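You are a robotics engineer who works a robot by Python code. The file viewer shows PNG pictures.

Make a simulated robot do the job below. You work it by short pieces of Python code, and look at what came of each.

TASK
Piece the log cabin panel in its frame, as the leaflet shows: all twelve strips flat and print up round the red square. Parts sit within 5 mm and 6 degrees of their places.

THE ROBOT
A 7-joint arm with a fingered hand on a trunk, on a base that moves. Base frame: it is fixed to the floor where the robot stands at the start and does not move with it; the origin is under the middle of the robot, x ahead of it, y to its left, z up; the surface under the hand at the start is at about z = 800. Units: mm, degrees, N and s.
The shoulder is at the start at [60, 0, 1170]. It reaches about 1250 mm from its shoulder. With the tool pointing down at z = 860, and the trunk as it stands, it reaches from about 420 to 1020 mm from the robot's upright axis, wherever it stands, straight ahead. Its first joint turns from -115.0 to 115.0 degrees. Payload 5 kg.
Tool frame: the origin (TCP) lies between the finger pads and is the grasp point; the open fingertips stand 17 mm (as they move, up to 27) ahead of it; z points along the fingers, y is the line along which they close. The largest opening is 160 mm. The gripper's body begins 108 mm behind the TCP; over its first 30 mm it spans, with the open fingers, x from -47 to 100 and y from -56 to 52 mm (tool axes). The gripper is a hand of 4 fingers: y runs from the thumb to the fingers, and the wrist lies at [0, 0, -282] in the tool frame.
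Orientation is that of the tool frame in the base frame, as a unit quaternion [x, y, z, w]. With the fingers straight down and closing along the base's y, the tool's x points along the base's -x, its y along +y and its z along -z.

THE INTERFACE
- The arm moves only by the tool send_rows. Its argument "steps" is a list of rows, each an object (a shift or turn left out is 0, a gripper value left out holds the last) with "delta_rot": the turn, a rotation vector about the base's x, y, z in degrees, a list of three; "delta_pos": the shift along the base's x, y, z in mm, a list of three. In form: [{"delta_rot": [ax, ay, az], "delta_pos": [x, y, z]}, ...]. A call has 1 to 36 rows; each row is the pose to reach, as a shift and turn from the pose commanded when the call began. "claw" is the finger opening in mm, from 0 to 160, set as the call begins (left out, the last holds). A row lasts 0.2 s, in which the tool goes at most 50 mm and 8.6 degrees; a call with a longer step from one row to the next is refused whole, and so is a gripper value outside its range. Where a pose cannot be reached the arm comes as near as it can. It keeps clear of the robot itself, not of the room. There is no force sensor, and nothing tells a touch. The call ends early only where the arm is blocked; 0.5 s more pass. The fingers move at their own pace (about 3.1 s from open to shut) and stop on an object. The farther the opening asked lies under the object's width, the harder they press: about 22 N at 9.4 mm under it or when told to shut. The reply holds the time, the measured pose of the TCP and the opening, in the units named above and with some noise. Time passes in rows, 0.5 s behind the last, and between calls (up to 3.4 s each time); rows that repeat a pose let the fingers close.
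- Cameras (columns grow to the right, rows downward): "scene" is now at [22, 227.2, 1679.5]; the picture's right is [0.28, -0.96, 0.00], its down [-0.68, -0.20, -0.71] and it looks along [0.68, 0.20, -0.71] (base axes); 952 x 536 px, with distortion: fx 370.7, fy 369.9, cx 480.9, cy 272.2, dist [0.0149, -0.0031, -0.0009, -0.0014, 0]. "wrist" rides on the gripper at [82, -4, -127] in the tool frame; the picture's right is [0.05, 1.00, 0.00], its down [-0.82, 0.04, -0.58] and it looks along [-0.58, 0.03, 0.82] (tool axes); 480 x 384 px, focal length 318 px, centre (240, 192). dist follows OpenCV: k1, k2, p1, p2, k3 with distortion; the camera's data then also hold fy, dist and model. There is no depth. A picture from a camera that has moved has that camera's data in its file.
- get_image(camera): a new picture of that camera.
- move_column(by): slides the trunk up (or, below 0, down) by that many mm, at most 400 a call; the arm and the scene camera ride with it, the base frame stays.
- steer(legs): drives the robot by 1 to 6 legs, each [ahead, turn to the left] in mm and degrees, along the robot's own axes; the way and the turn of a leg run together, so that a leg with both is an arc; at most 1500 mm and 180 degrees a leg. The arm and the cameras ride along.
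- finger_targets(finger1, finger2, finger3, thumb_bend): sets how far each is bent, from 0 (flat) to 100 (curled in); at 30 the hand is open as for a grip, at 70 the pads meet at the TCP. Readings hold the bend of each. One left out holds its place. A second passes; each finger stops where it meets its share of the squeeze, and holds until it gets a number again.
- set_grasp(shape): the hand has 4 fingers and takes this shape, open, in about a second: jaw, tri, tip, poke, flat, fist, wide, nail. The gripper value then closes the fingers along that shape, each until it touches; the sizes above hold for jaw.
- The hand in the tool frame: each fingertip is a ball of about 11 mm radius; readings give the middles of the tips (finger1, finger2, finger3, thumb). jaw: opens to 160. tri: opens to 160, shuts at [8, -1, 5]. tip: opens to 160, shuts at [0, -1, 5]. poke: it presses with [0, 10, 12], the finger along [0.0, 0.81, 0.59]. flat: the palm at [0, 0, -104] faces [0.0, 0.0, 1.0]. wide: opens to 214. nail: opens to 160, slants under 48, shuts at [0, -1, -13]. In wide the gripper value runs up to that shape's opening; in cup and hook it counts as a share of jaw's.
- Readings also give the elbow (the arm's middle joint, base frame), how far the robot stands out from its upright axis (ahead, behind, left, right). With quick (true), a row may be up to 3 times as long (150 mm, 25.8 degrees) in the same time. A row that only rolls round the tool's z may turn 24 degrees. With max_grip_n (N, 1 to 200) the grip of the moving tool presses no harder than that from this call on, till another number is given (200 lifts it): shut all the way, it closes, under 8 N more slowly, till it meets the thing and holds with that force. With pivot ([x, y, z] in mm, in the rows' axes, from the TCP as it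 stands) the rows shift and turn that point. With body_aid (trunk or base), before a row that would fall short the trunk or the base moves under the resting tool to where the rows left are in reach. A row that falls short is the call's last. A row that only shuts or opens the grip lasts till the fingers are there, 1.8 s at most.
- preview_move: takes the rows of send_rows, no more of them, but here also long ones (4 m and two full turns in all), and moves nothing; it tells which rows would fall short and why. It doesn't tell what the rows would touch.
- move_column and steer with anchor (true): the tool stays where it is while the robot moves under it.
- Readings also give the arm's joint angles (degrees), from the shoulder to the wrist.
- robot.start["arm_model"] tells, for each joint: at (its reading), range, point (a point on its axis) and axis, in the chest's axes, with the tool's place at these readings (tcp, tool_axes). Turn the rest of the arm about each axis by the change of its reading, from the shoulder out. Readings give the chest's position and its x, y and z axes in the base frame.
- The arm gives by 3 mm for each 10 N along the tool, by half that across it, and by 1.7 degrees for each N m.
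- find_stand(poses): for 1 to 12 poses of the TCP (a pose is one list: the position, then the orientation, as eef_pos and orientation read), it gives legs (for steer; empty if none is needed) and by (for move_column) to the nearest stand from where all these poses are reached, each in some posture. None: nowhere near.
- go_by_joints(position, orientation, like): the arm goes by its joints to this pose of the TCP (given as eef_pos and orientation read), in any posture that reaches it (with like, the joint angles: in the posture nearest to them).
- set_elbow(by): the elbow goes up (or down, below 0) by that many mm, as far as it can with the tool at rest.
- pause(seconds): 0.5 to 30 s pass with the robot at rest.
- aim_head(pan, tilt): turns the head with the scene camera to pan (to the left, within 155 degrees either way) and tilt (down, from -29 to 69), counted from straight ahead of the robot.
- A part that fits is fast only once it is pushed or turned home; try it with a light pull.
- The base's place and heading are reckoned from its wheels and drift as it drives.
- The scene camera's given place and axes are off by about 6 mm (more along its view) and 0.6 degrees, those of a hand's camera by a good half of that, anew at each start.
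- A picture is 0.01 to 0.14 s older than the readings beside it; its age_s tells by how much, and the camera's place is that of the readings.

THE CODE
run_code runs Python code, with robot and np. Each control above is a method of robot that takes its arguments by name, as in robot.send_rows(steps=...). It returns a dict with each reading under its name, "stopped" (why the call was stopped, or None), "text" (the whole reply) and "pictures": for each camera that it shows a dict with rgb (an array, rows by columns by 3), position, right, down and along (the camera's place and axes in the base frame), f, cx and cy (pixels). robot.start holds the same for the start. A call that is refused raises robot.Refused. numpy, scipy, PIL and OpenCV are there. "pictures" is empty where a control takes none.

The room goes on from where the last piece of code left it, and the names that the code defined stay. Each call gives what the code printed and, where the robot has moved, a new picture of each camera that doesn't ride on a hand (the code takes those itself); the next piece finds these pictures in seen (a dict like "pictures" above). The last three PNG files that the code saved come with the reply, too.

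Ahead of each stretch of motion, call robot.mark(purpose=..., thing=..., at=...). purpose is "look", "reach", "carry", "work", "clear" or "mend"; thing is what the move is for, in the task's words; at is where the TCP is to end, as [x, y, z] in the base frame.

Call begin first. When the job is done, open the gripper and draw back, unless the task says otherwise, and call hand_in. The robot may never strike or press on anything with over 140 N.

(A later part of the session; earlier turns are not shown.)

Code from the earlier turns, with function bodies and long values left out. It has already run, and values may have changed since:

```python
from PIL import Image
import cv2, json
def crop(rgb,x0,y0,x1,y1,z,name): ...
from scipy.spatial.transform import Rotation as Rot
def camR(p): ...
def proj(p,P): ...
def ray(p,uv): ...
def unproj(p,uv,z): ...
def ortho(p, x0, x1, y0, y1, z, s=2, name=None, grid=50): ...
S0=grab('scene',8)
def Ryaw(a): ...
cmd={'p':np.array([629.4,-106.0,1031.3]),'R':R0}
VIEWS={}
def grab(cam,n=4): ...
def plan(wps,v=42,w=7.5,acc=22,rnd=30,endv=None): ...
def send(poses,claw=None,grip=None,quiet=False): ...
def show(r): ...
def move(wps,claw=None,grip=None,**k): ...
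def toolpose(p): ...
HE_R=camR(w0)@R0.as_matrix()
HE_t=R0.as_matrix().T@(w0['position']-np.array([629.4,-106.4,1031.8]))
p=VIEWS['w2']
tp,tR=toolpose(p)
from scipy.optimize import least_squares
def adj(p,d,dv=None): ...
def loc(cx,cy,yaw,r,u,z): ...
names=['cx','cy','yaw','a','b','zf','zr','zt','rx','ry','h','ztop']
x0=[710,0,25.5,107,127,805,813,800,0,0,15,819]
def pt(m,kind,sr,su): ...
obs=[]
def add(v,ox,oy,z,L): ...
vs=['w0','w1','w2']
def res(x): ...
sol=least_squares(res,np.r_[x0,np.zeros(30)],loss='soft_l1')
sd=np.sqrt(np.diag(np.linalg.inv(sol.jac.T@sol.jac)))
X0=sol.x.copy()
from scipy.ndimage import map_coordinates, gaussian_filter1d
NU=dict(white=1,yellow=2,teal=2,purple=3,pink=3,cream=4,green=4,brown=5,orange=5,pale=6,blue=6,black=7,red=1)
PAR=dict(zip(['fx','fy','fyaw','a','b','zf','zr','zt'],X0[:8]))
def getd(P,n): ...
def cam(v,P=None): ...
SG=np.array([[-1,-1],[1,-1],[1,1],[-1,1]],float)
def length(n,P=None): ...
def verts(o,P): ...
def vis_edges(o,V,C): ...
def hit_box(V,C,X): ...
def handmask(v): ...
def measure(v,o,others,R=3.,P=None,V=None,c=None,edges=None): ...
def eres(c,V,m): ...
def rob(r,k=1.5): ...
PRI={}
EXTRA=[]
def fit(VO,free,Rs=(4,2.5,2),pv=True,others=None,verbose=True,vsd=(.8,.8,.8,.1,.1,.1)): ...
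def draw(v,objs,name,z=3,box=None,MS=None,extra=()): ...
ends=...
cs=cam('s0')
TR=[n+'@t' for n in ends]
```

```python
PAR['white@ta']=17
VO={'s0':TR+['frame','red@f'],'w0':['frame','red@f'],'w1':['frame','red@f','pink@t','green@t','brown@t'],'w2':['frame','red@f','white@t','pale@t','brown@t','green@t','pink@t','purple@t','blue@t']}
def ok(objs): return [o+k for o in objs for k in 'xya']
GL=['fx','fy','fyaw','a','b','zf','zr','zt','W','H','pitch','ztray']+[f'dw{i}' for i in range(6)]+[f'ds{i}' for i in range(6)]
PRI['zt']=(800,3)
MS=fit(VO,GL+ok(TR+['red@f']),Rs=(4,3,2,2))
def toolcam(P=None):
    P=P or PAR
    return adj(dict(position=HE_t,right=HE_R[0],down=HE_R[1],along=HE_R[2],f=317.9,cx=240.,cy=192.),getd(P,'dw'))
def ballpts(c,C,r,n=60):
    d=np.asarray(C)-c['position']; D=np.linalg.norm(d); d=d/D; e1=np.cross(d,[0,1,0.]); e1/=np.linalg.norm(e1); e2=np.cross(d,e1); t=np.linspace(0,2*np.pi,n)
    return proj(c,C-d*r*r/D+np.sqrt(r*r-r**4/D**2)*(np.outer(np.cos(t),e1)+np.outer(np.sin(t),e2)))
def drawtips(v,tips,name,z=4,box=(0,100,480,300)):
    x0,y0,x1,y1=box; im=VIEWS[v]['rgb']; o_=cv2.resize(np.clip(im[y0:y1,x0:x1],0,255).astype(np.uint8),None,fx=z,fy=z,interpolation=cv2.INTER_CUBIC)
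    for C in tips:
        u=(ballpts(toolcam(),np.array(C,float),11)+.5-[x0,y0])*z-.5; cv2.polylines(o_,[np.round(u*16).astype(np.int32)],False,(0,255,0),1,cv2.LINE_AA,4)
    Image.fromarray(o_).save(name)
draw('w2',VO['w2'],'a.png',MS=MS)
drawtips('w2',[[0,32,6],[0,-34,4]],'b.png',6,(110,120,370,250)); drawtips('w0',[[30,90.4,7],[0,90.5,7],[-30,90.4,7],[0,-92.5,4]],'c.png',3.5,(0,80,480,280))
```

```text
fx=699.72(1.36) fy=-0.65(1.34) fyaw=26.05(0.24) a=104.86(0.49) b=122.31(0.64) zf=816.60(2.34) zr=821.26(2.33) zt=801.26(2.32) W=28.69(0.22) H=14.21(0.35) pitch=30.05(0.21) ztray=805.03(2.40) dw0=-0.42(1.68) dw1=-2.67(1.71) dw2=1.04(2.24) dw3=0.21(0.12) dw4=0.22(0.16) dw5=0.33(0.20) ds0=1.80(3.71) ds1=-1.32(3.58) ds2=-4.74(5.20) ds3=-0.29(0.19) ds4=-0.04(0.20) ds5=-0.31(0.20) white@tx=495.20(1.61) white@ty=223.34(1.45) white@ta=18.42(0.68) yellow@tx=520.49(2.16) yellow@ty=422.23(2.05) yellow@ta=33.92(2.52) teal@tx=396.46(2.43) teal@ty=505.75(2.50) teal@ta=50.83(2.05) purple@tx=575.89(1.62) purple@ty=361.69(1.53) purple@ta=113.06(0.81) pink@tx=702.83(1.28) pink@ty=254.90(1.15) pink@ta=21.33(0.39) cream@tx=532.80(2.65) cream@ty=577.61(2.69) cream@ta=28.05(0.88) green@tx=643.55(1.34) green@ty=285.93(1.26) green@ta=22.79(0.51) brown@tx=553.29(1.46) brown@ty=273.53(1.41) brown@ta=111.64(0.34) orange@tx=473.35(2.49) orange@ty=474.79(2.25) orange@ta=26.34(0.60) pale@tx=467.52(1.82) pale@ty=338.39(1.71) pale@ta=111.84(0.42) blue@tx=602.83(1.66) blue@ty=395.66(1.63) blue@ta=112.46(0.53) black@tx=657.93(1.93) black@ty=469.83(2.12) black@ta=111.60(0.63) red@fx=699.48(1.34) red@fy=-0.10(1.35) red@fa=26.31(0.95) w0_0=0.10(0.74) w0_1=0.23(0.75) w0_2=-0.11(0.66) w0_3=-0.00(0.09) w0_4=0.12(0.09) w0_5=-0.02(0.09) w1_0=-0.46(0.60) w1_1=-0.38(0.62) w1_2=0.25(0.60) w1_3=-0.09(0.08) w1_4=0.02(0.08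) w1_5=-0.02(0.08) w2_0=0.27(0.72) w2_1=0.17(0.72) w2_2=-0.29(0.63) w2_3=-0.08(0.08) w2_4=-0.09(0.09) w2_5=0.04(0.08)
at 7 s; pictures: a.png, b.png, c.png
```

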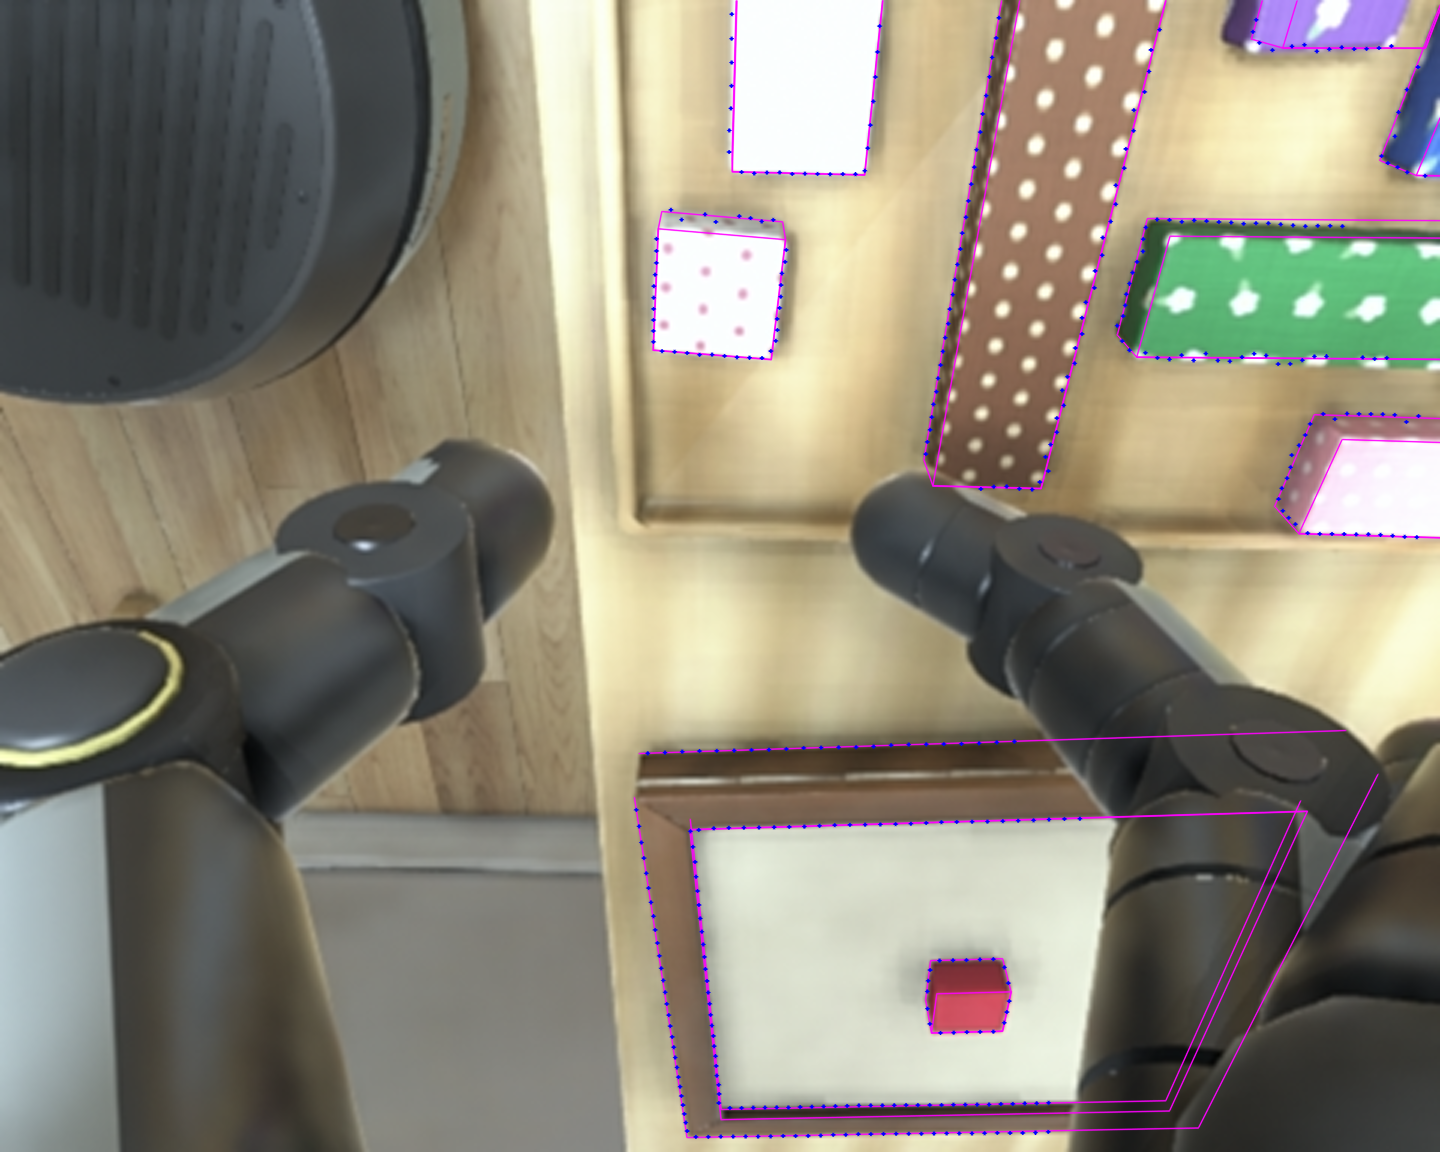

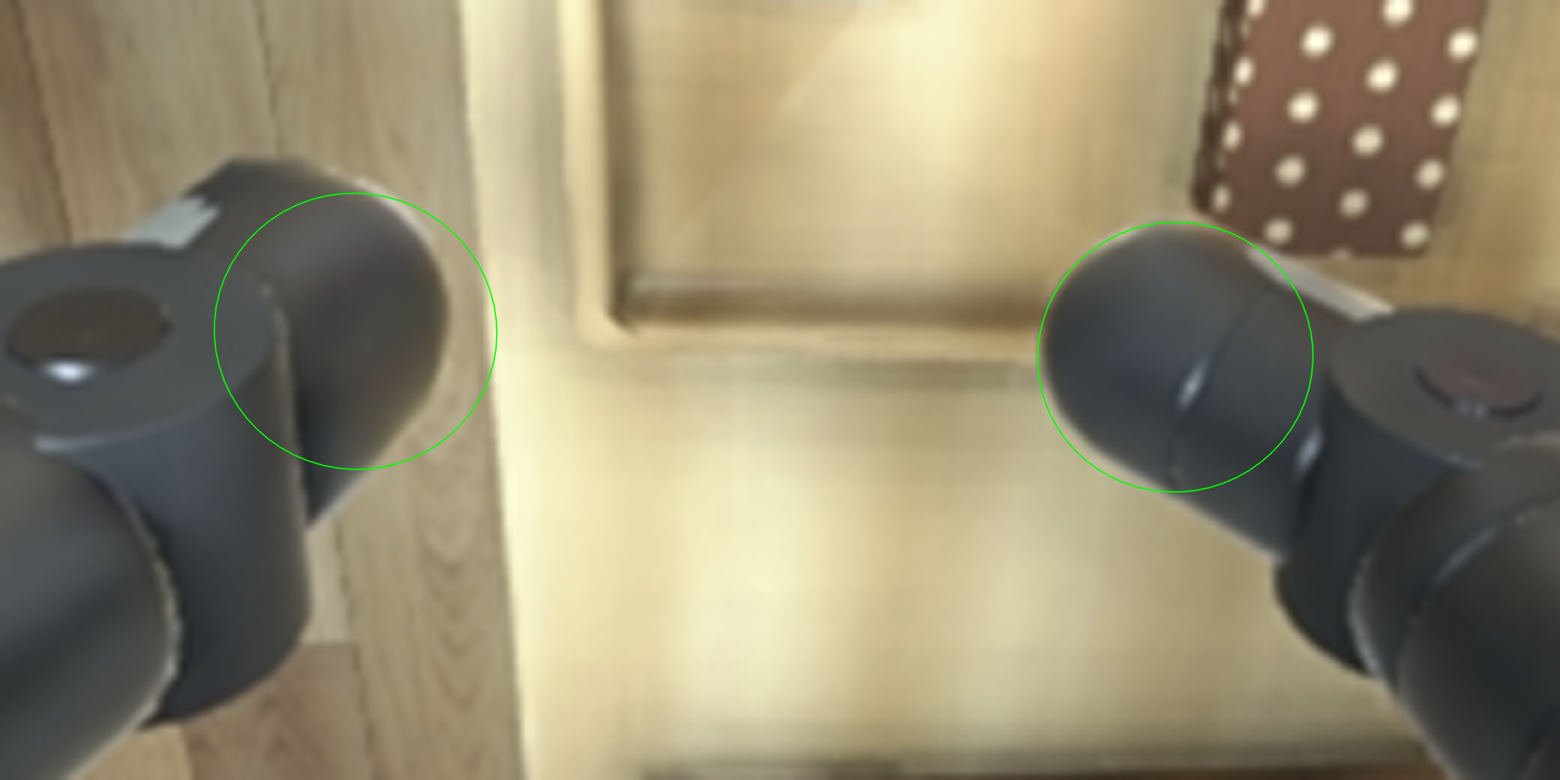

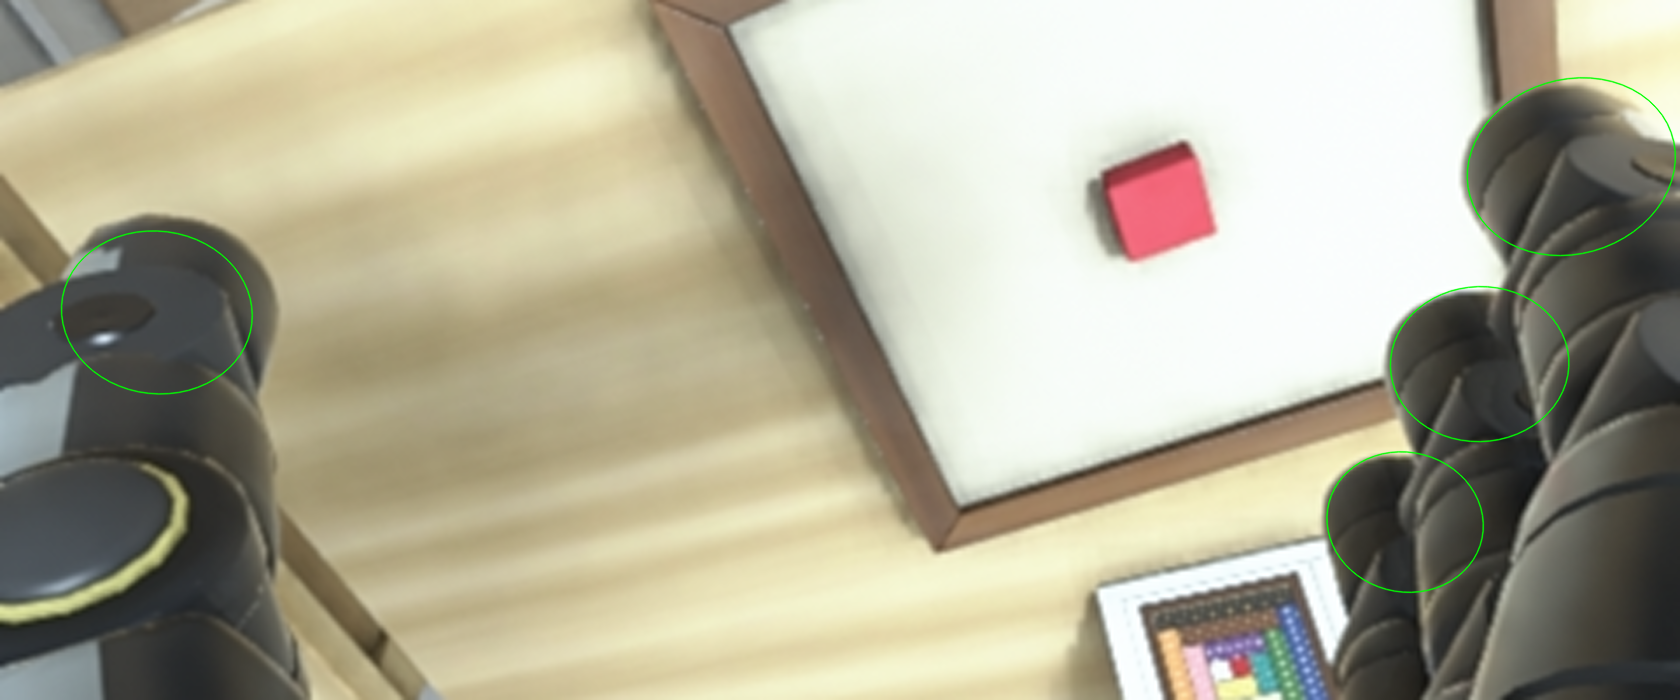

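```python
def cropE(v,x0,y0,x1,y1,z,name):
    im=VIEWS[v]['rgb'][y0:y1,x0:x1]; lo,hi=np.percentile(im,1),np.percentile(im,99.5)
    Image.fromarray(cv2.resize(np.clip((im-lo)/(hi-lo)*255,0,255).astype(np.uint8),None,fx=z,fy=z,interpolation=cv2.INTER_CUBIC)).save(name)
cropE('w2',170,60,290,200,8,'a.png'); cropE('w1',280,0,480,180,6,'b.png'); cropE('s0',515,360,575,410,20,'c.png')
```

```text
at 7 s; pictures: a.png, b.png, c.png
```

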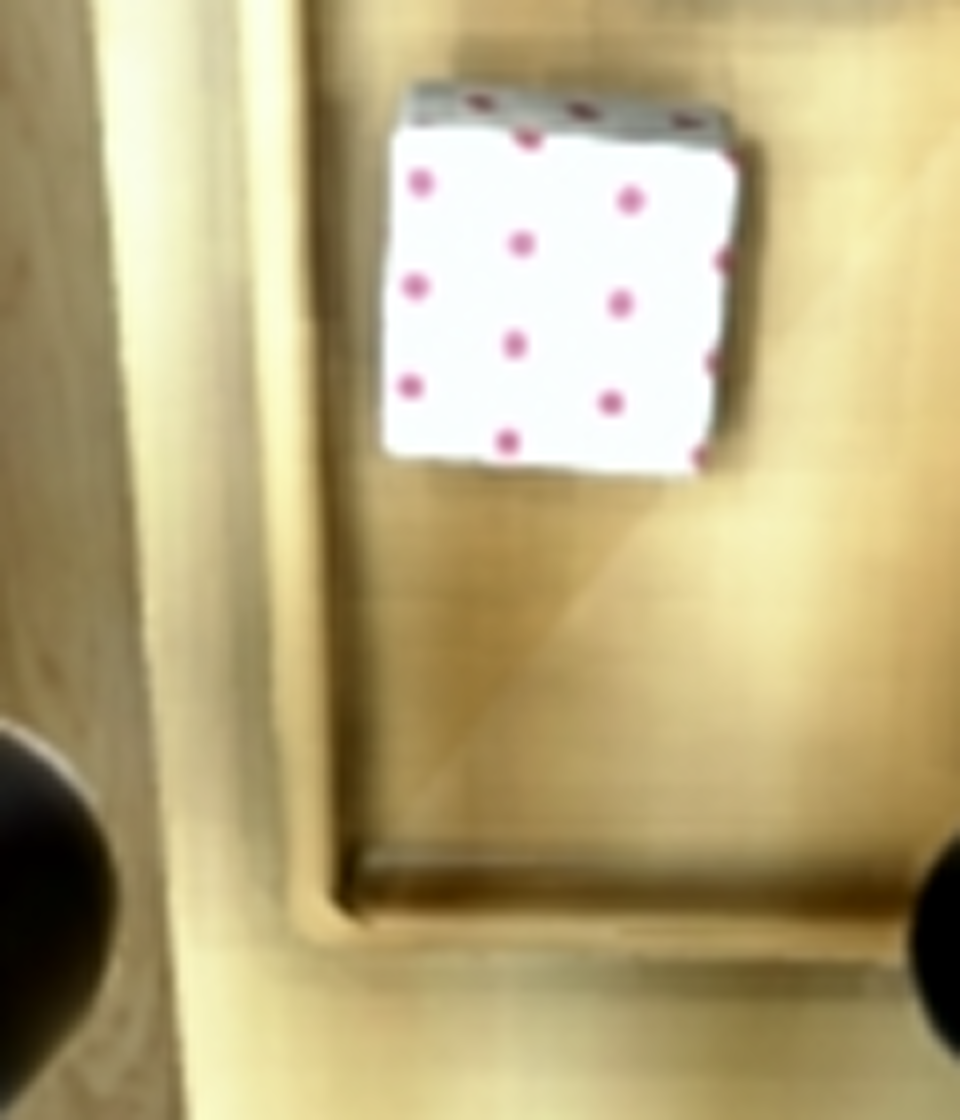

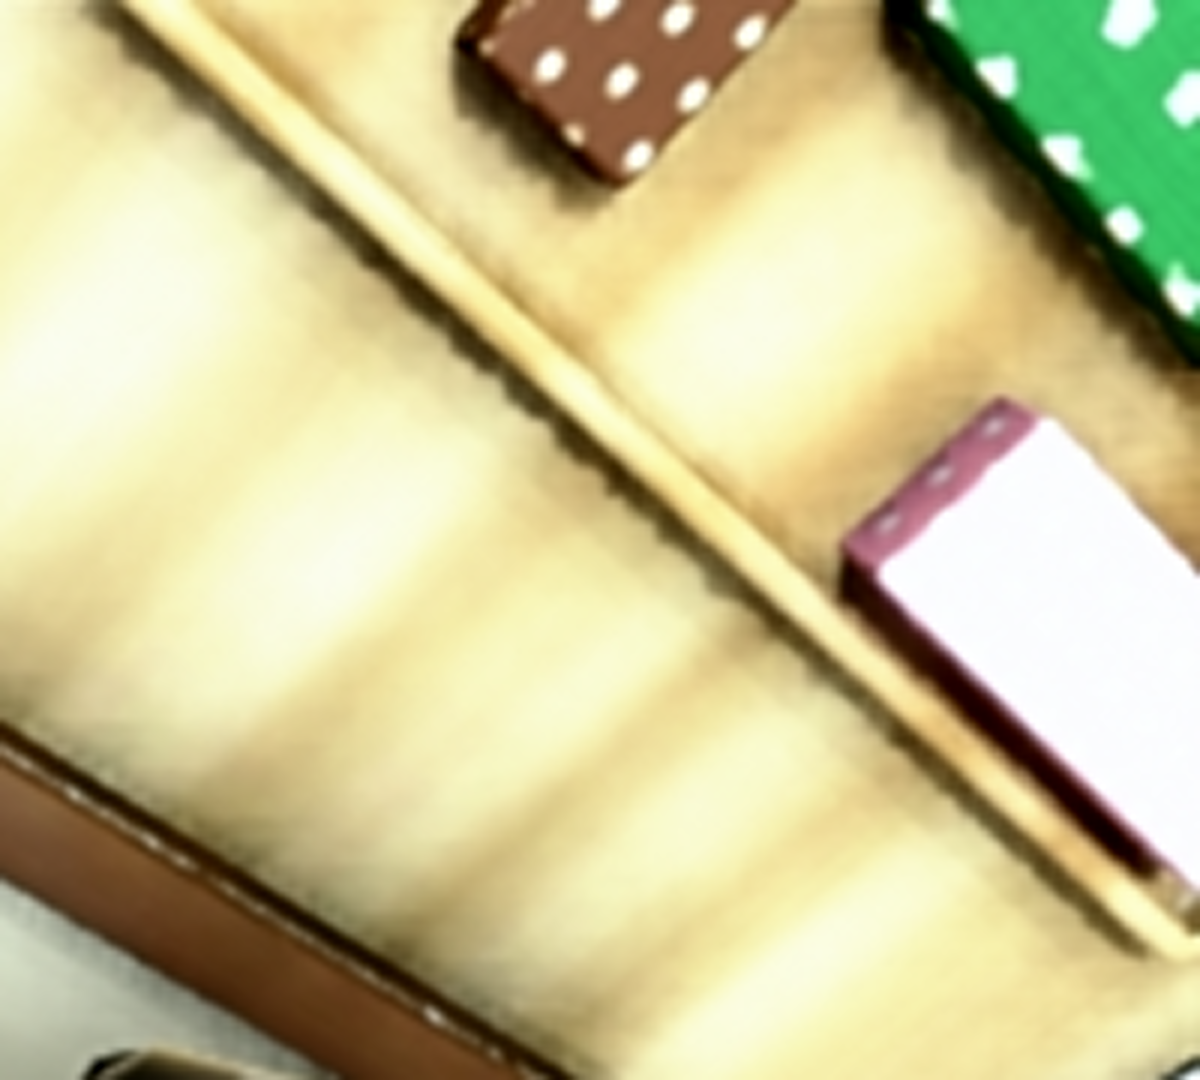

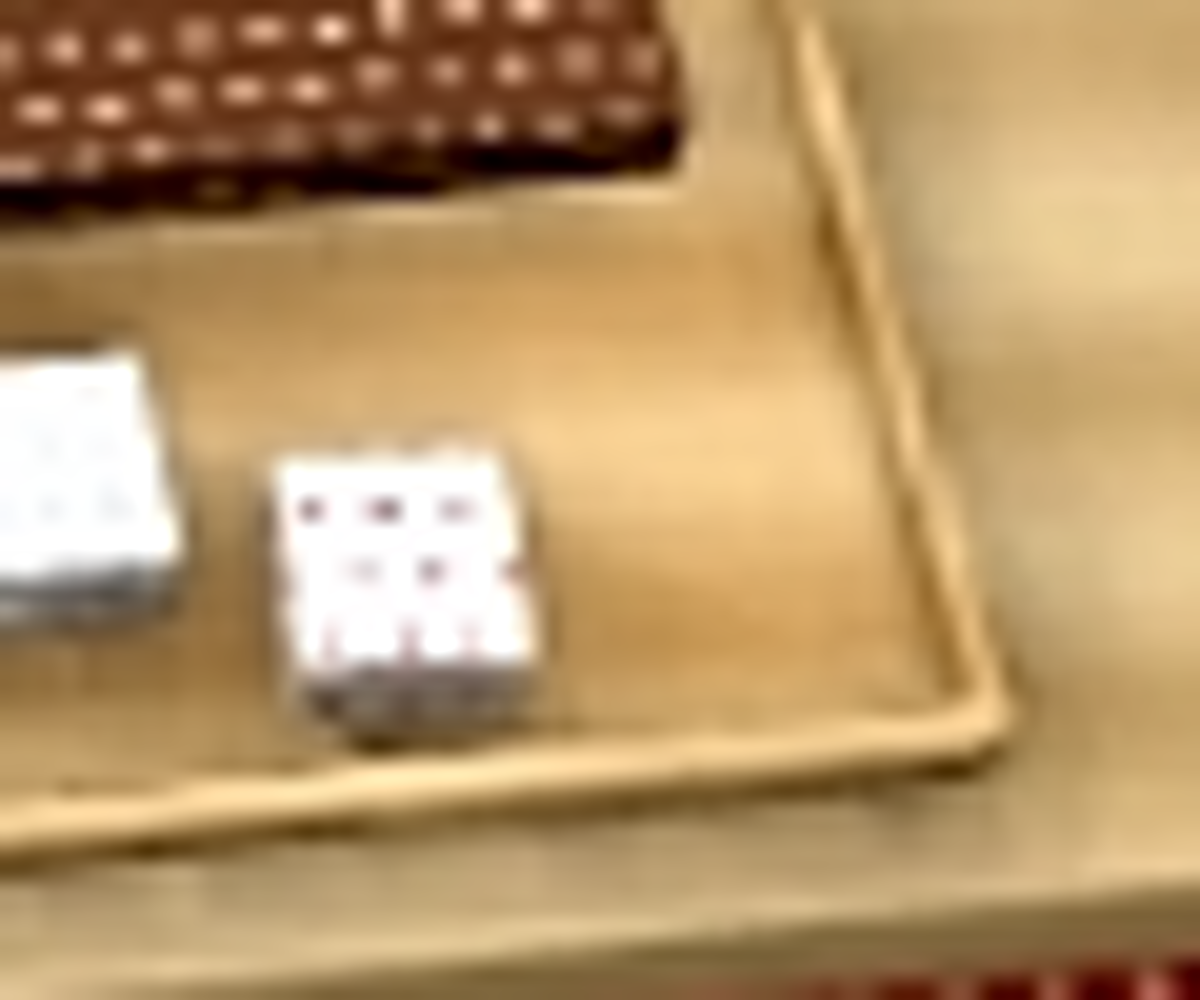

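```python
def px(x0,y0,z,x,y): return np.array([x0+x/z-.5,y0+y/z-.5])
# ridge middles
ptsR=[('w2',px(170,60,8,500,930)),('w2',px(170,60,8,850,940)),('w2',px(0,0,3,1250,545)),('w1',px(280,0,6,165,20)),('w1',px(280,0,6,640,450)),('w1',px(280,0,6,1060,850)),('s0',px(515,360,20,815,60)),('s0',px(515,360,20,955,590)),('s0',px(380,290,5,800,92))]
ptsN=[('w2',px(170,60,8,270,30)),('w2',px(170,60,8,305,800)),('s0',px(515,360,20,50,818)),('s0',px(515,360,20,850,735)),('s0',px(380,290,5,110,612))]
ptsL=[('s0',px(380,290,5,90,595)),('s0',px(380,290,5,116,150))]
ptsF=[('s0',px(380,290,5,135,136)),('s0',px(380,290,5,780,84)),('s0',px(380,290,5,660,95))]
def tl(P,a):
    a=np.radians(a); P=np.atleast_2d(P); return np.c_[P[:,0]*np.sin(a)-P[:,1]*np.cos(a),P[:,0]*np.cos(a)+P[:,1]*np.sin(a)]
def f(x):
    a,z,R_,N_,L_,F_=x; out=[]
    for pts,k,val in((ptsR,0,R_),(ptsN,1,N_),(ptsL,0,L_),(ptsF,1,F_)):
        for v,u in pts: out.append((tl(unproj(cam(v),u,z),a)[0,k]-val)/(1.2 if v[0]=='s' else .5))
    return out
s=least_squares(f,[22,812,0,500,-400,800]); print(s.x.round(1),np.round(s.fun,1)); TRAY=s.x
print('wall height',unproj(cam('w2'),px(170,60,8,600,868),PAR['ztray']),unproj(cam('w2'),px(170,60,8,600,915),TRAY[1]))
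PAR['purple@tx'],PAR['purple@ty']=570,360.5; PAR['orange@tx'],PAR['orange@ty']=467,471
for o in TR:
    q=tl(verts(o,PAR)[:4],TRAY[0]); print(o,'r',q[:,0].min().round(1),q[:,0].max().round(1),'u',q[:,1].min().round(1),q[:,1].max().round(1),round(PAR[o+'a']-TRAY[0],1))
```

```text
[  21.8  808.9   48.1  518.2 -366.3  811.8] [-1.  -0.5  1.7  1.7 -0.9  0.4 -0.4 -1.1 -2.  -0.5 -0.   0.3  0.8  0.1
  0.5 -0.5  0.2  0.4 -0.5]
wall height [[525.38051491 164.89985314 805.02981841]] [[526.7651425  161.66642479 808.86360671]]
white@t r -38.7 -8.4 u 527.6 557.9 -3.4
yellow@t r -219.1 -178.7 u 608.3 671.8 12.1
teal@t r -349.3 -295.7 u 523.2 588.5 29.0
purple@t r -167.9 -78.5 u 647.8 678.4 91.3
pink@t r 9.5 38.9 u 702.7 791.7 -0.5
cream@t r -359.3 -317.8 u 648.5 769.8 6.3
green@t r -42.0 -11.2 u 644.0 763.4 1.0
brown@t r -123.1 25.9 u 600.8 629.8 89.9
orange@t r -284.2 -243.8 u 533.1 683.8 4.6
pale@t r -230.2 -51.2 u 545.3 574.2 90.1
blue@t r -233.3 -54.0 u 691.2 722.0 90.7
black@t r -296.6 -87.5 u 770.6 800.0 89.8
at 7 s; pictures: none, as the robot has not moved
```

```python
def tipedge(v,C,r,a0,a1,R=4):
    c=toolcam(); u=ballpts(c,np.array(C,float),r,120); ctr=u.mean(0); d=u-ctr; ang=np.degrees(np.arctan2(d[:,1],d[:,0]))
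    sel=((ang-a0)%360)<((a1-a0)%360); im=VIEWS[v]['rgb']; out=[]; s=np.arange(-R,R+.01,.2)
    for q,n in zip(u[sel],d[sel]/np.linalg.norm(d[sel],axis=1)[:,None]):
        G=q+np.outer(s,n); pr=np.stack([map_coordinates(im[...,k],[G[:,1],G[:,0]],order=1) for k in range(3)],-1).sum(1)
        out.append(G[np.argmax(gaussian_filter1d(pr,3,order=1,mode='nearest'))])
    return np.array(out)
TIPOBS=[(tipedge('w0',C,r,a0,a1),np.array(C,float),k) for C,r,a0,a1,k in (([30,90.4,6.8],10.7,170,255,'Rf'),([0,90.5,6.8],10.7,165,265,'Rf'),([-30,90.4,6.8],10.7,165,265,'Rf'),([-.3,-92.3,4],13,-100,15,'Rt'))]
PAR['Rf']=10.8;PAR['Rt']=13.;PRI['Rf']=(11,.5);PRI['Rt']=(13,.7)
def tipres(P):
    c=toolcam(P); out=[]
    for uv,C,k in TIPOBS:
        r=ray(c,uv); r/=np.linalg.norm(r,axis=1)[:,None]; e=np.linalg.norm(np.cross(r,C-c['position']),axis=1)-P[k]
        out.append(e/.6*np.sqrt(2/len(e)))
    return np.concatenate(out)
print(np.round(tipres(PAR)*.6/np.sqrt(2/30),1))
EXTRA[:]=[tipres]; GL+=['Rf','Rt']
MS=fit(VO,GL+ok(TR+['red@f']),Rs=(3,2))
o='white@t'; robot.mark(purpose='reach',thing='small white square',at=[PAR[o+'x'],PAR[o+'y'],828])
r=move([([PAR[o+'x'],PAR[o+'y'],862],Ryaw(PAR[o+'a']-90))])
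```

```text
[ 0.9  0.9  0.9  0.9  0.9  0.9  0.9  0.9  0.9  0.9  0.9  0.9  0.9  0.9
  0.9  0.7  0.6  0.2  0.1 -0.  -0.  -0.  -0.  -0.  -0.1 -0.1 -0.2 -0.2
  0.2  0.2  0.2  0.6  0.8  0.8  0.8  0.8  0.8  0.8  0.9  0.9  0.9  0.9
  0.9  0.9  0.8  0.8  0.7  0.6  0.6  0.5  0.4  0.3  0.3  0.2  0.2  0.1
 -0.  -0.1 -0.1 -0.1 -0.2 -0.3 -0.4  0.7  0.6  0.8  0.8  0.8  0.7  0.7
  0.7  0.8  0.8  0.9  0.9  0.9  0.9  0.9  0.8  0.8  0.7  0.7  0.6  0.6
  0.5  0.5  0.4  0.4  0.3  0.2  0.1  0.   0.   0.  -0.1 -0.2 -0.3 -0.4
  0.4  0.4  0.4  0.3  0.2  0.2  0.3  0.4  0.4  0.5  0.6  0.7  0.7  0.8
  0.8  0.8  0.9  0.9  0.8  0.8  0.8  0.9  1.   0.9  0.9  0.9  0.9  0.9
  0.9  0.9  0.9  0.9  0.9  0.8  0.7  0.7  0.6  0.6  0.6]
fx=699.49(0.99) fy=-0.45(0.85) fyaw=26.05(0.19) a=105.03(0.37) b=122.50(0.51) zf=817.27(1.30) zr=821.94(1.26) zt=801.85(1.53) W=28.74(0.19) H=14.20(0.35) pitch=30.08(0.19) ztray=805.64(1.36) dw0=-0.28(0.76) dw1=-2.68(0.57) dw2=-0.30(0.99) dw3=0.22(0.11) dw4=0.24(0.15) dw5=0.34(0.15) ds0=1.20(3.40) ds1=-1.82(3.48) ds2=-6.96(3.57) ds3=-0.30(0.19) ds4=-0.03(0.19) ds5=-0.32(0.16) Rf=10.90(0.45) Rt=13.38(0.56) white@tx=494.77(0.86) white@ty=223.89(0.84) white@ta=18.43(0.66) yellow@tx=520.11(1.73) yellow@ty=423.12(1.56) yellow@ta=33.89(2.52) teal@tx=395.84(1.74) teal@ty=506.76(1.80) teal@ta=50.85(2.04) purple@tx=575.51(1.16) purple@ty=362.44(1.03) purple@ta=112.97(0.71) pink@tx=702.64(1.09) pink@ty=255.49(0.85) pink@ta=21.33(0.37) cream@tx=532.49(2.20) cream@ty=578.82(2.05) cream@ta=28.02(0.87) green@tx=643.30(1.02) green@ty=286.61(0.87) green@ta=22.77(0.50) brown@tx=552.96(0.92) brown@ty=274.14(0.89) brown@ta=111.61(0.30) orange@tx=466.95(1.98) orange@ty=472.74(1.64) orange@ta=26.47(0.58) pale@tx=467.04(1.13) pale@ty=339.07(1.07) pale@ta=111.87(0.40) blue@tx=602.58(1.27) blue@ty=396.51(1.16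) blue@ta=112.41(0.49) black@tx=657.77(1.62) black@ty=470.80(1.70) black@ta=111.59(0.61) red@fx=699.26(0.97) red@fy=0.10(0.85) red@fa=26.31(0.93) w0_0=0.29(0.68) w0_1=0.28(0.74) w0_2=-0.08(0.66) w0_3=0.00(0.09) w0_4=0.11(0.09) w0_5=-0.02(0.09) w1_0=-0.38(0.58) w1_1=-0.41(0.60) w1_2=0.23(0.60) w1_3=-0.08(0.08) w1_4=0.01(0.08) w1_5=-0.02(0.08) w2_0=0.09(0.65) w2_1=0.13(0.69) w2_2=-0.37(0.62) w2_3=-0.08(0.08) w2_4=-0.08(0.09) w2_5=0.03(0.07)
t 7.8 pos [492.6, 225.5, 863.0] err [-2.2  1.6  1. ] rot err [-0.16 -0.03  0.28] w 42.4 tips [[30.4, 125.0, -14.7], [0.3, 31.2, 6.1], [-29.9, 125.9, -15.1], [-0.3, -33.9, 3.7]] J [-22.8, 32.4, 5.4, 129.5, -9.6, 18.6, 17.7] chest [0.4, 0.6, 1170.0]
at 8 s; pictures: scene
```

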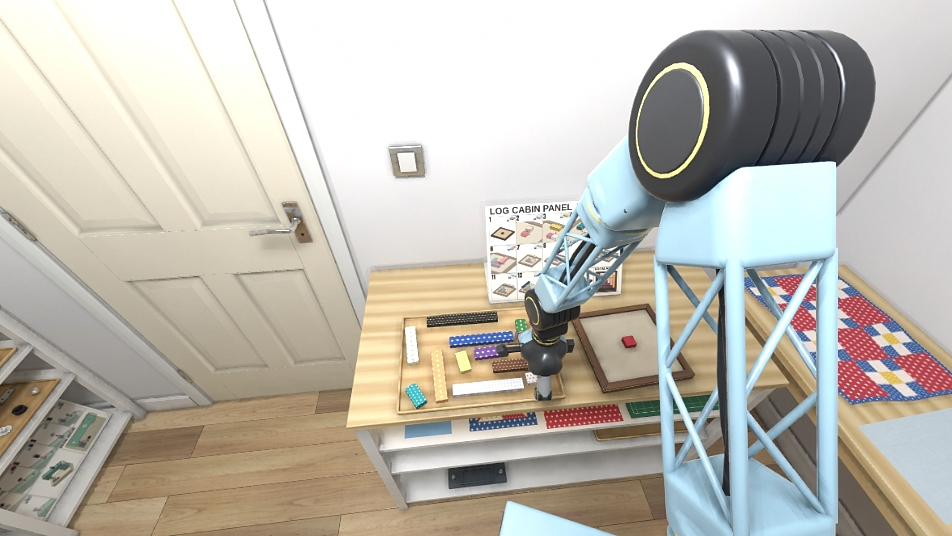

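```python
CMDS={}
def look(name=None,n=6):
    name=name or 'w%d'%(1+max(int(k[1:]) for k in VIEWS if k[0]=='w'))
    VIEWS[name]=grab('wrist',n); CMDS[name]=(cmd['p'].copy(),cmd['R']); tp,tR=toolpose(VIEWS[name])
    print(name,'tool',tp.round(1),'err',(tp-cmd['p']).round(1),(Rot.from_matrix(tR)*cmd['R'].inv()).as_rotvec(degrees=True).round(2)); return name
v=look()
VO[v]=['frame','white@t','pale@t','brown@t','green@t','pink@t','red@f']
MS=fit(VO,GL+ok(TR+['red@f']),Rs=(4,3,2))
draw(v,VO[v],'a.png',MS=MS)
```

```text
w3 tool [492.2 223.9 863.1] err [-2.6  0.   1.1] [-0.28  0.12  0.36]
fx=699.57(0.93) fy=-0.33(0.82) fyaw=26.06(0.18) a=105.14(0.34) b=122.47(0.46) zf=817.10(1.19) zr=822.00(1.13) zt=801.62(1.30) W=28.82(0.17) H=14.19(0.31) pitch=29.96(0.19) ztray=805.49(1.21) dw0=-0.34(0.75) dw1=-2.67(0.56) dw2=-0.41(0.97) dw3=0.22(0.11) dw4=0.22(0.14) dw5=0.33(0.15) ds0=0.47(3.36) ds1=-0.02(3.43) ds2=-6.19(3.41) ds3=-0.38(0.18) ds4=-0.07(0.19) ds5=-0.28(0.16) Rf=10.86(0.44) Rt=13.37(0.55) white@tx=494.54(0.76) white@ty=224.14(0.75) white@ta=18.14(0.61) yellow@tx=520.02(1.64) yellow@ty=422.84(1.44) yellow@ta=33.88(2.54) teal@tx=395.77(1.60) teal@ty=506.32(1.64) teal@ta=50.91(2.04) purple@tx=575.31(1.07) purple@ty=362.62(0.87) purple@ta=113.78(0.81) pink@tx=702.53(0.97) pink@ty=255.76(0.75) pink@ta=21.35(0.36) cream@tx=532.48(2.10) cream@ty=578.34(1.87) cream@ta=28.03(0.87) green@tx=643.63(0.89) green@ty=285.44(0.74) green@ta=21.32(0.42) brown@tx=552.98(0.80) brown@ty=274.19(0.79) brown@ta=111.56(0.24) orange@tx=466.80(1.88) orange@ty=472.29(1.49) orange@ta=26.47(0.58) pale@tx=466.66(0.98) pale@ty=339.06(0.94) pale@ta=112.00(0.33) blue@tx=602.42(1.16) blue@ty=396.55(1.00) blue@ta=112.59(0.49) black@tx=657.68(1.49) black@ty=470.49(1.55) black@ta=111.64(0.61) red@fx=699.41(0.91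) red@fy=0.21(0.83) red@fa=26.34(0.91) w0_0=0.33(0.68) w0_1=0.25(0.73) w0_2=-0.06(0.65) w0_3=-0.00(0.09) w0_4=0.11(0.08) w0_5=-0.02(0.09) w1_0=-0.46(0.55) w1_1=-0.34(0.58) w1_2=0.26(0.57) w1_3=-0.08(0.08) w1_4=0.02(0.08) w1_5=-0.00(0.07) w2_0=-0.12(0.54) w2_1=0.41(0.53) w2_2=-0.23(0.54) w2_3=-0.07(0.07) w2_4=-0.05(0.08) w2_5=0.05(0.06) w3_0=0.30(0.54) w3_1=-0.28(0.55) w3_2=-0.14(0.55) w3_3=-0.00(0.08) w3_4=-0.04(0.09) w3_5=-0.04(0.07)
at 8 s; pictures: a.png
```

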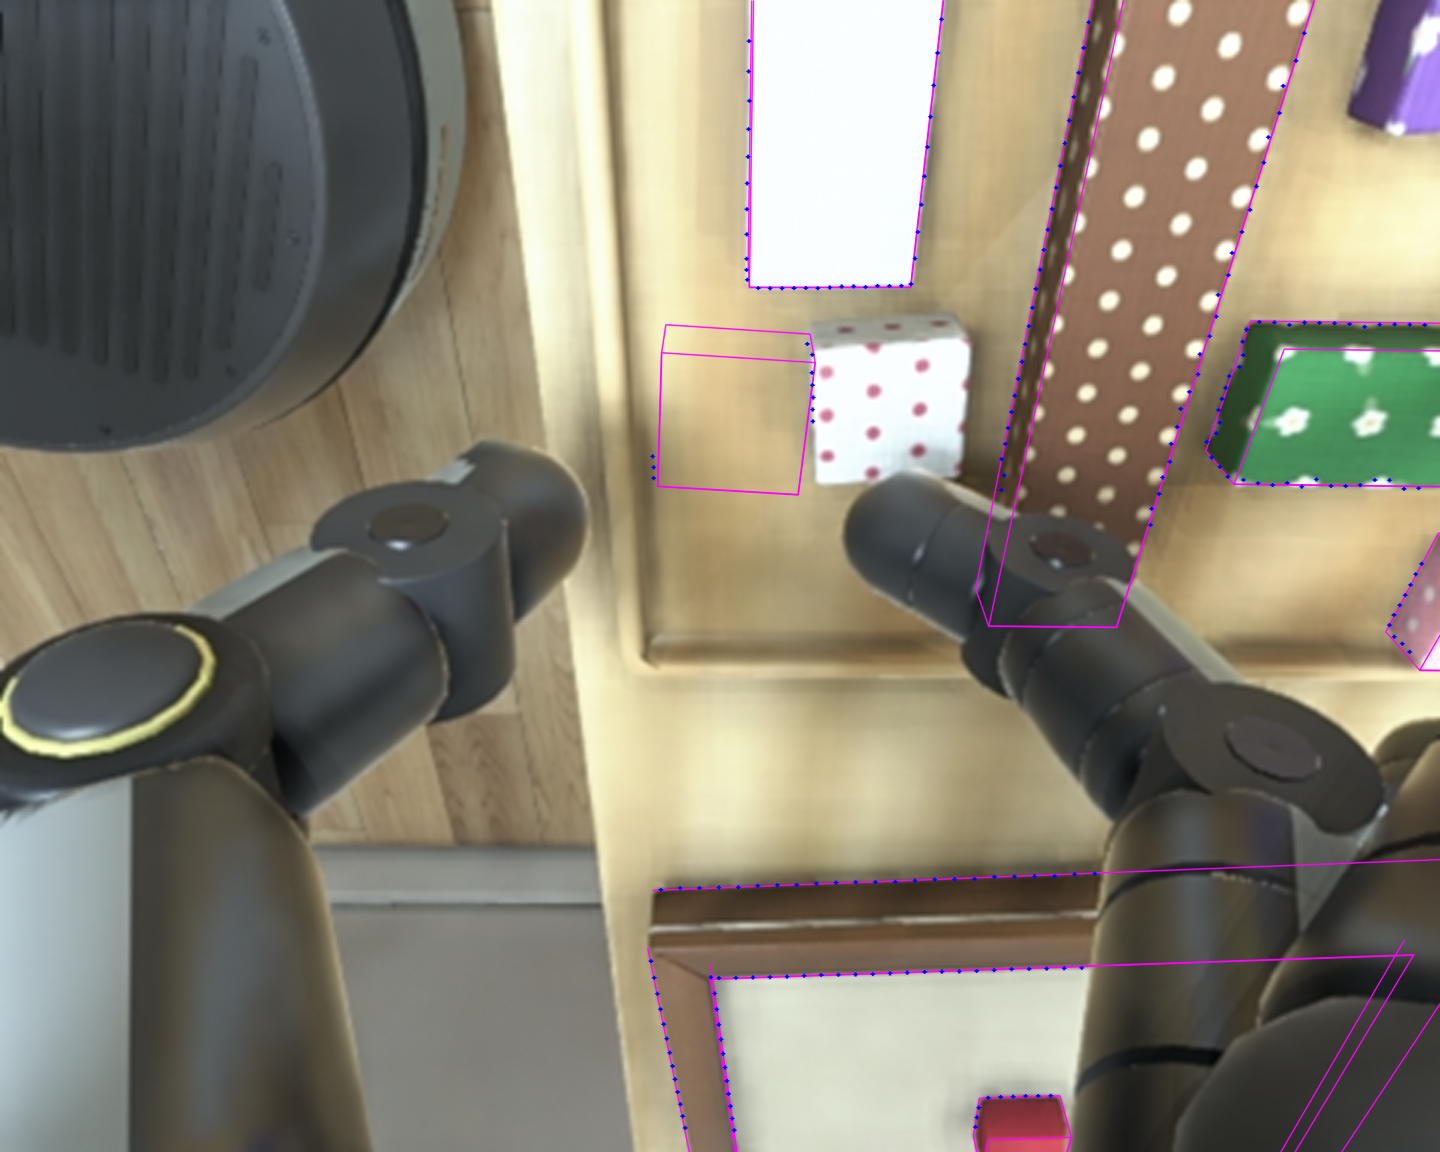

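```python
HE_t=np.array([82.,-4.,-127.])
def toolcam(P=None):
    P=P or PAR
    return adj(dict(position=HE_t+[P.get(f'he{i}',0) for i in range(3)],right=HE_R[0],down=HE_R[1],along=HE_R[2],f=317.9,cx=240.,cy=192.),getd(P,'dw'))
for i in range(3): PAR[f'he{i}']=0.;PRI[f'he{i}']=(0,.3)
GL+=['he0','he1','he2']
def truetool(v):
    c=cam(v); t=toolcam(); Rt=camR(c).T@camR(t); return c['position']-Rt@t['position'],Rot.from_matrix(Rt)
def setpose(o,x,y,a): PAR[o+'x'],PAR[o+'y'],PAR[o+'a']=float(x),float(y),float(a)
q=unproj(cam('w3'),np.array([(815,348),(972,336),(960,478),(815,485)])/3-.5,PAR['ztray']+PAR['H']); setpose('white@t2',*q.mean(0)[:2],21)
VO['w3']=['frame','white@t2','pale@t','brown@t','green@t','pink@t','red@f','purple@t']
PAR['purple@tx'],PAR['purple@ty']=569.5,360.2
MS=fit(VO,GL+ok(TR+['red@f','white@t2']),Rs=(4,3,2))
draw('w3',VO['w3'],'a.png',MS=MS)
VIEWS['s3']=grab('scene',6); draw('s3',TR[1:]+['white@t2','frame','red@f'],'b.png',5,(380,290,710,425))
for o in ['white@t2','brown@t','pale@t']: print(o,tl(verts(o,PAR)[:4],TRAY[0]).round(1).tolist())
tp,tR=truetool('w3'); print(tp,tp-cmd['p'],(tR*cmd['R'].inv()).as_rotvec(degrees=True))
```

```text
fx=699.75(0.94) fy=0.01(0.85) fyaw=26.04(0.18) a=105.11(0.34) b=122.39(0.46) zf=817.28(1.23) zr=822.31(1.16) zt=801.91(1.33) W=28.51(0.17) H=14.61(0.29) pitch=30.01(0.19) ztray=805.35(1.24) dw0=0.41(0.80) dw1=-2.50(0.63) dw2=-0.49(1.00) dw3=0.22(0.11) dw4=0.27(0.14) dw5=0.33(0.15) ds0=0.59(3.37) ds1=-0.45(3.43) ds2=-5.80(3.45) ds3=-0.37(0.18) ds4=-0.06(0.19) ds5=-0.29(0.16) Rf=10.92(0.45) Rt=13.35(0.55) he0=0.04(0.29) he1=0.04(0.29) he2=-0.01(0.30) white@tx=494.93(0.80) white@ty=224.20(0.78) white@ta=18.46(0.69) yellow@tx=520.46(1.65) yellow@ty=423.04(1.46) yellow@ta=33.89(2.52) teal@tx=396.26(1.63) teal@ty=506.51(1.68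) teal@ta=50.81(2.05) purple@tx=569.16(1.03) purple@ty=359.56(0.87) purple@ta=114.48(0.60) pink@tx=703.01(0.97) pink@ty=255.95(0.76) pink@ta=21.14(0.36) cream@tx=532.81(2.11) cream@ty=578.59(1.90) cream@ta=28.03(0.87) green@tx=644.05(0.90) green@ty=285.58(0.77) green@ta=21.42(0.42) brown@tx=553.41(0.82) brown@ty=274.43(0.81) brown@ta=111.51(0.24) orange@tx=467.22(1.89) orange@ty=472.59(1.52) orange@ta=26.46(0.59) pale@tx=467.22(1.01) pale@ty=339.24(0.97) pale@ta=112.03(0.34) blue@tx=602.91(1.16) blue@ty=396.66(1.02) blue@ta=112.52(0.49) black@tx=658.06(1.50) black@ty=470.73(1.57) black@ta=111.63(0.61) red@fx=699.43(0.92) red@fy=0.66(0.85) red@fa=26.23(0.91) white@t2x=522.56(0.79) white@t2y=237.76(0.76) white@t2a=25.77(0.65) w0_0=0.40(0.68) w0_1=0.26(0.73) w0_2=-0.04(0.65) w0_3=-0.00(0.09) w0_4=0.10(0.08) w0_5=-0.02(0.09) w1_0=-0.43(0.55) w1_1=-0.43(0.58) w1_2=0.16(0.56) w1_3=-0.08(0.08) w1_4=0.02(0.08) w1_5=-0.01(0.07) w2_0=-0.19(0.54) w2_1=0.46(0.54) w2_2=-0.34(0.54) w2_3=-0.08(0.07) w2_4=-0.06(0.08) w2_5=0.05(0.06) w3_0=0.22(0.55) w3_1=-0.27(0.55) w3_2=0.02(0.55) w3_3=0.00(0.08) w3_4=-0.02(0.08) w3_5=-0.04(0.07)
white@t2 [[-40.0, 558.3], [-11.6, 560.2], [-13.6, 588.7], [-42.0, 586.7]]
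brown@t [[24.8, 601.1], [24.9, 629.6], [-123.6, 630.4], [-123.7, 601.8]]
pale@t [[-52.2, 545.9], [-52.4, 574.4], [-230.9, 573.6], [-230.8, 545.1]]
[493.02678178 223.79189363 863.33551334] [-1.74653309 -0.09904586  1.33551334] [-0.28120612  0.09975864  0.32069783]
at 8 s; pictures: a.png, b.png
```

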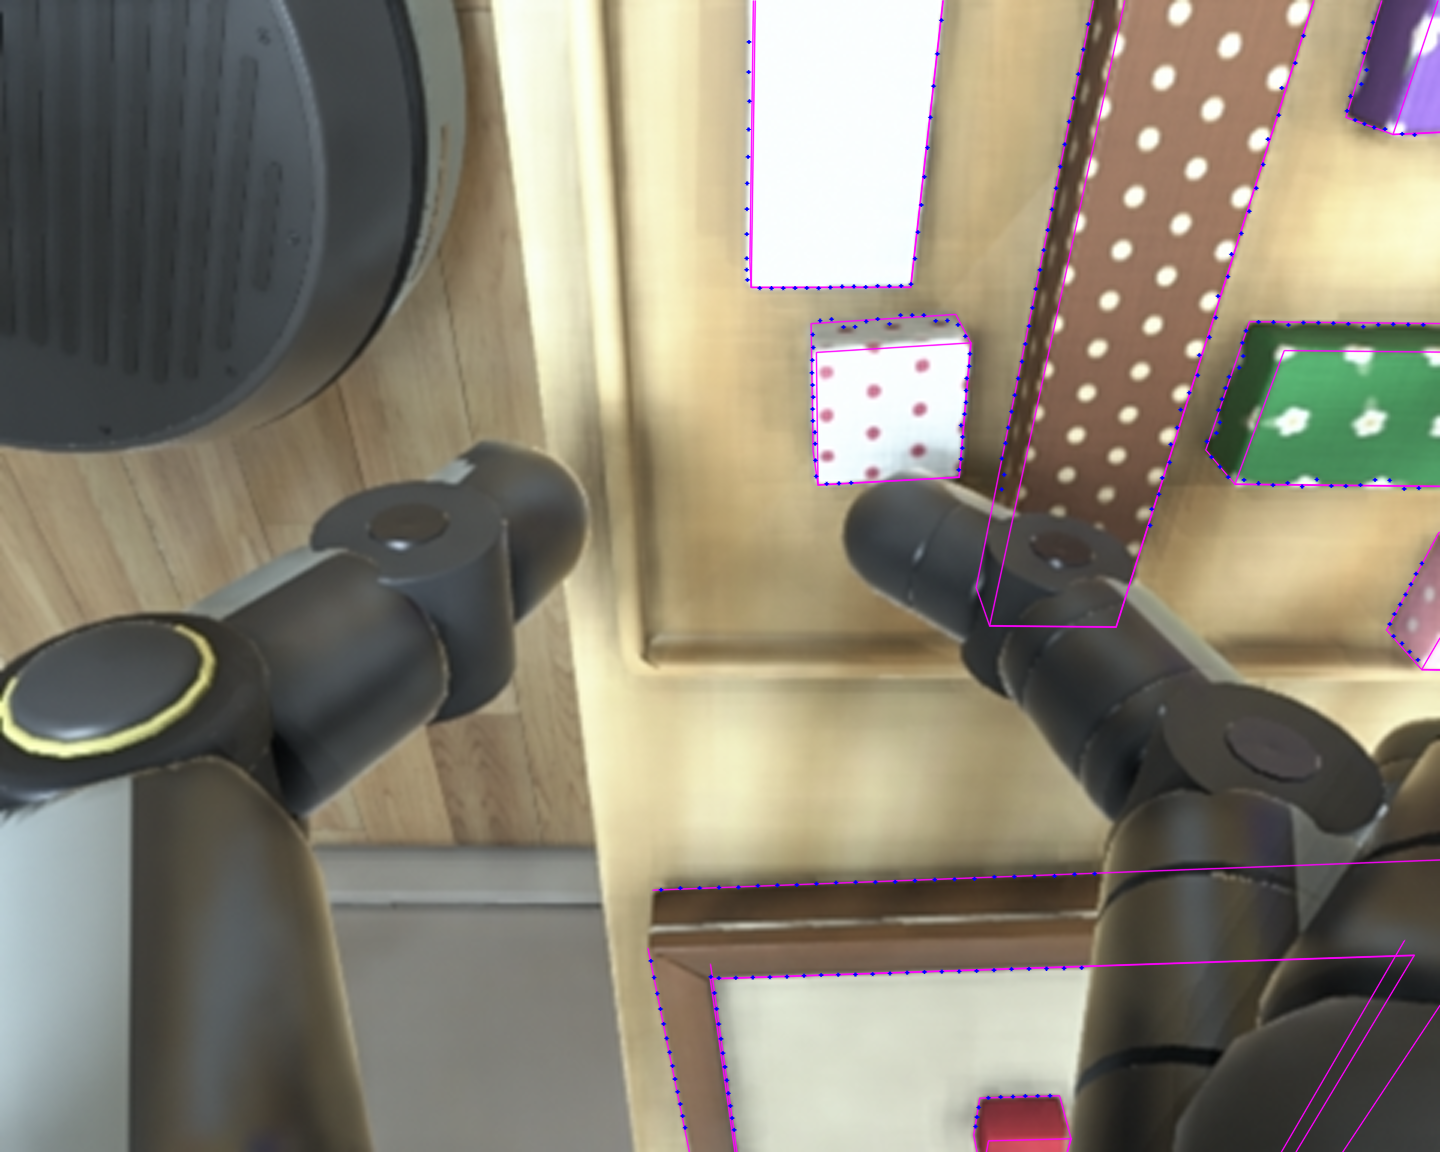

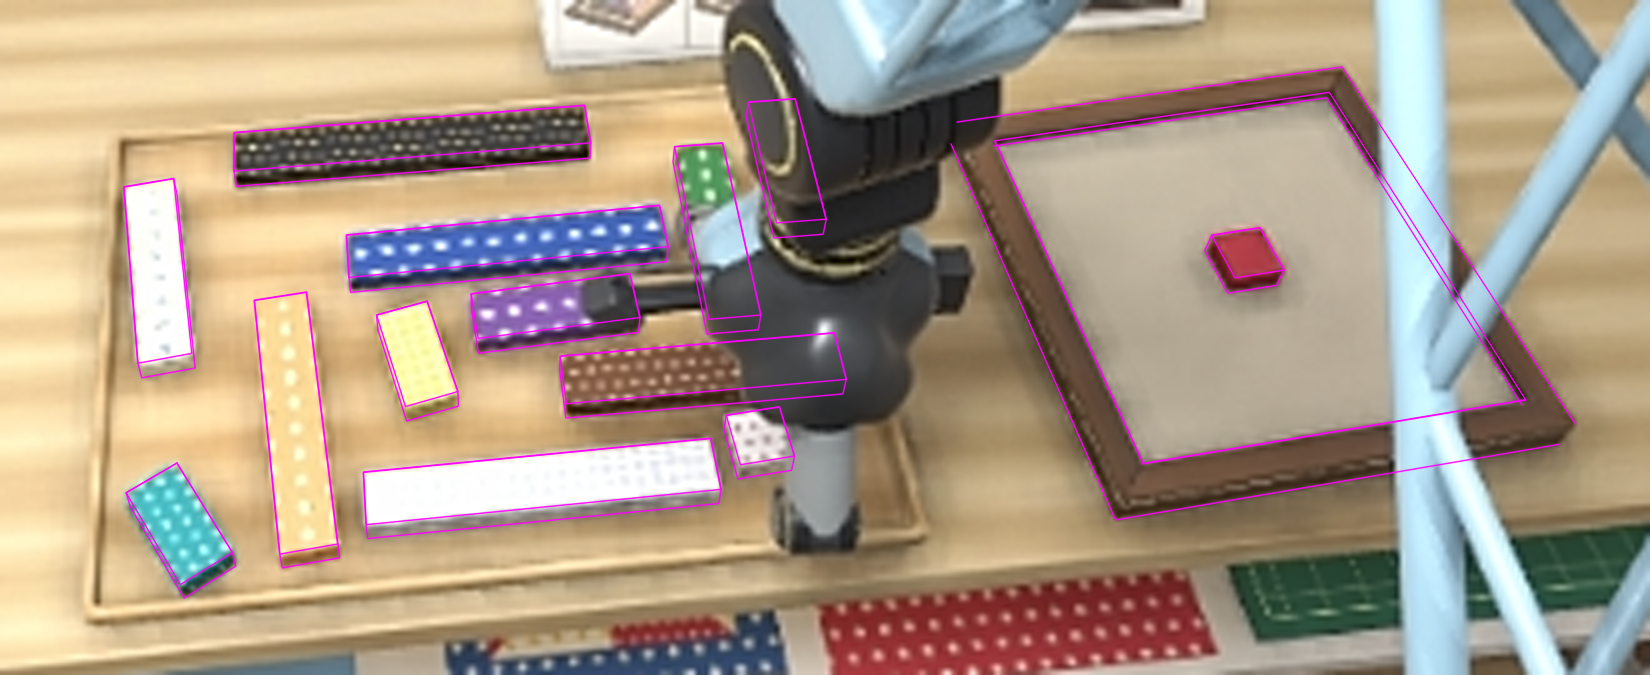

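```python
def uvec(a): return np.array([np.cos(np.radians(a)),np.sin(np.radians(a)),0.])
def ctr(o): return np.array([PAR[o+'x'],PAR[o+'y'],0.])
EZ=np.array([0,0,1.])
o='white@t2'; a=PAR[o+'a']; u=uvec(a); err=tp-cmd['p']
top=PAR['ztray']+PAR['H']
A=ctr(o)+u*(14.25+6.5-30)+EZ*(top+8.6+6)-err
robot.mark(purpose='reach',thing='small white square',at=list(A-16*u))
Rw=Ryaw(a-90-.3)
rows=plan([(A+EZ*10,Rw),(A,Rw)],v=15,w=5,acc=8,rnd=10,endv=3)
rows+=[(A-u*d-EZ*h,Rw) for d,h in((1.5,.4),(5,.9),(9,1.3),(13,1.6),(16,1.7))]
r=send(rows,claw=38)
v=look(); crop(VIEWS[v]['rgb'],120,60,400,260,5,'a.png')
```

```text
t 10.4 pos [502.0, 227.0, 832.4] err [0.4 0.1 0.9] rot err [ 0.04 -0.16  0.01] w 37.6 tips [[29.6, 122.3, -12.9], [0.2, 28.3, 5.2], [-29.8, 122.0, -13.6], [0.8, -30.3, 3.0]] J [-22.3, 36.6, 5.6, 128.0, -12.7, 15.7, 13.6] chest [0.4, 0.6, 1170.0]
w4 tool [503.3 227.3 831.5] err [ 1.7  0.4 -0. ] [ 0.1  -0.15 -0.05]
at 10 s; pictures: scene, a.png
```

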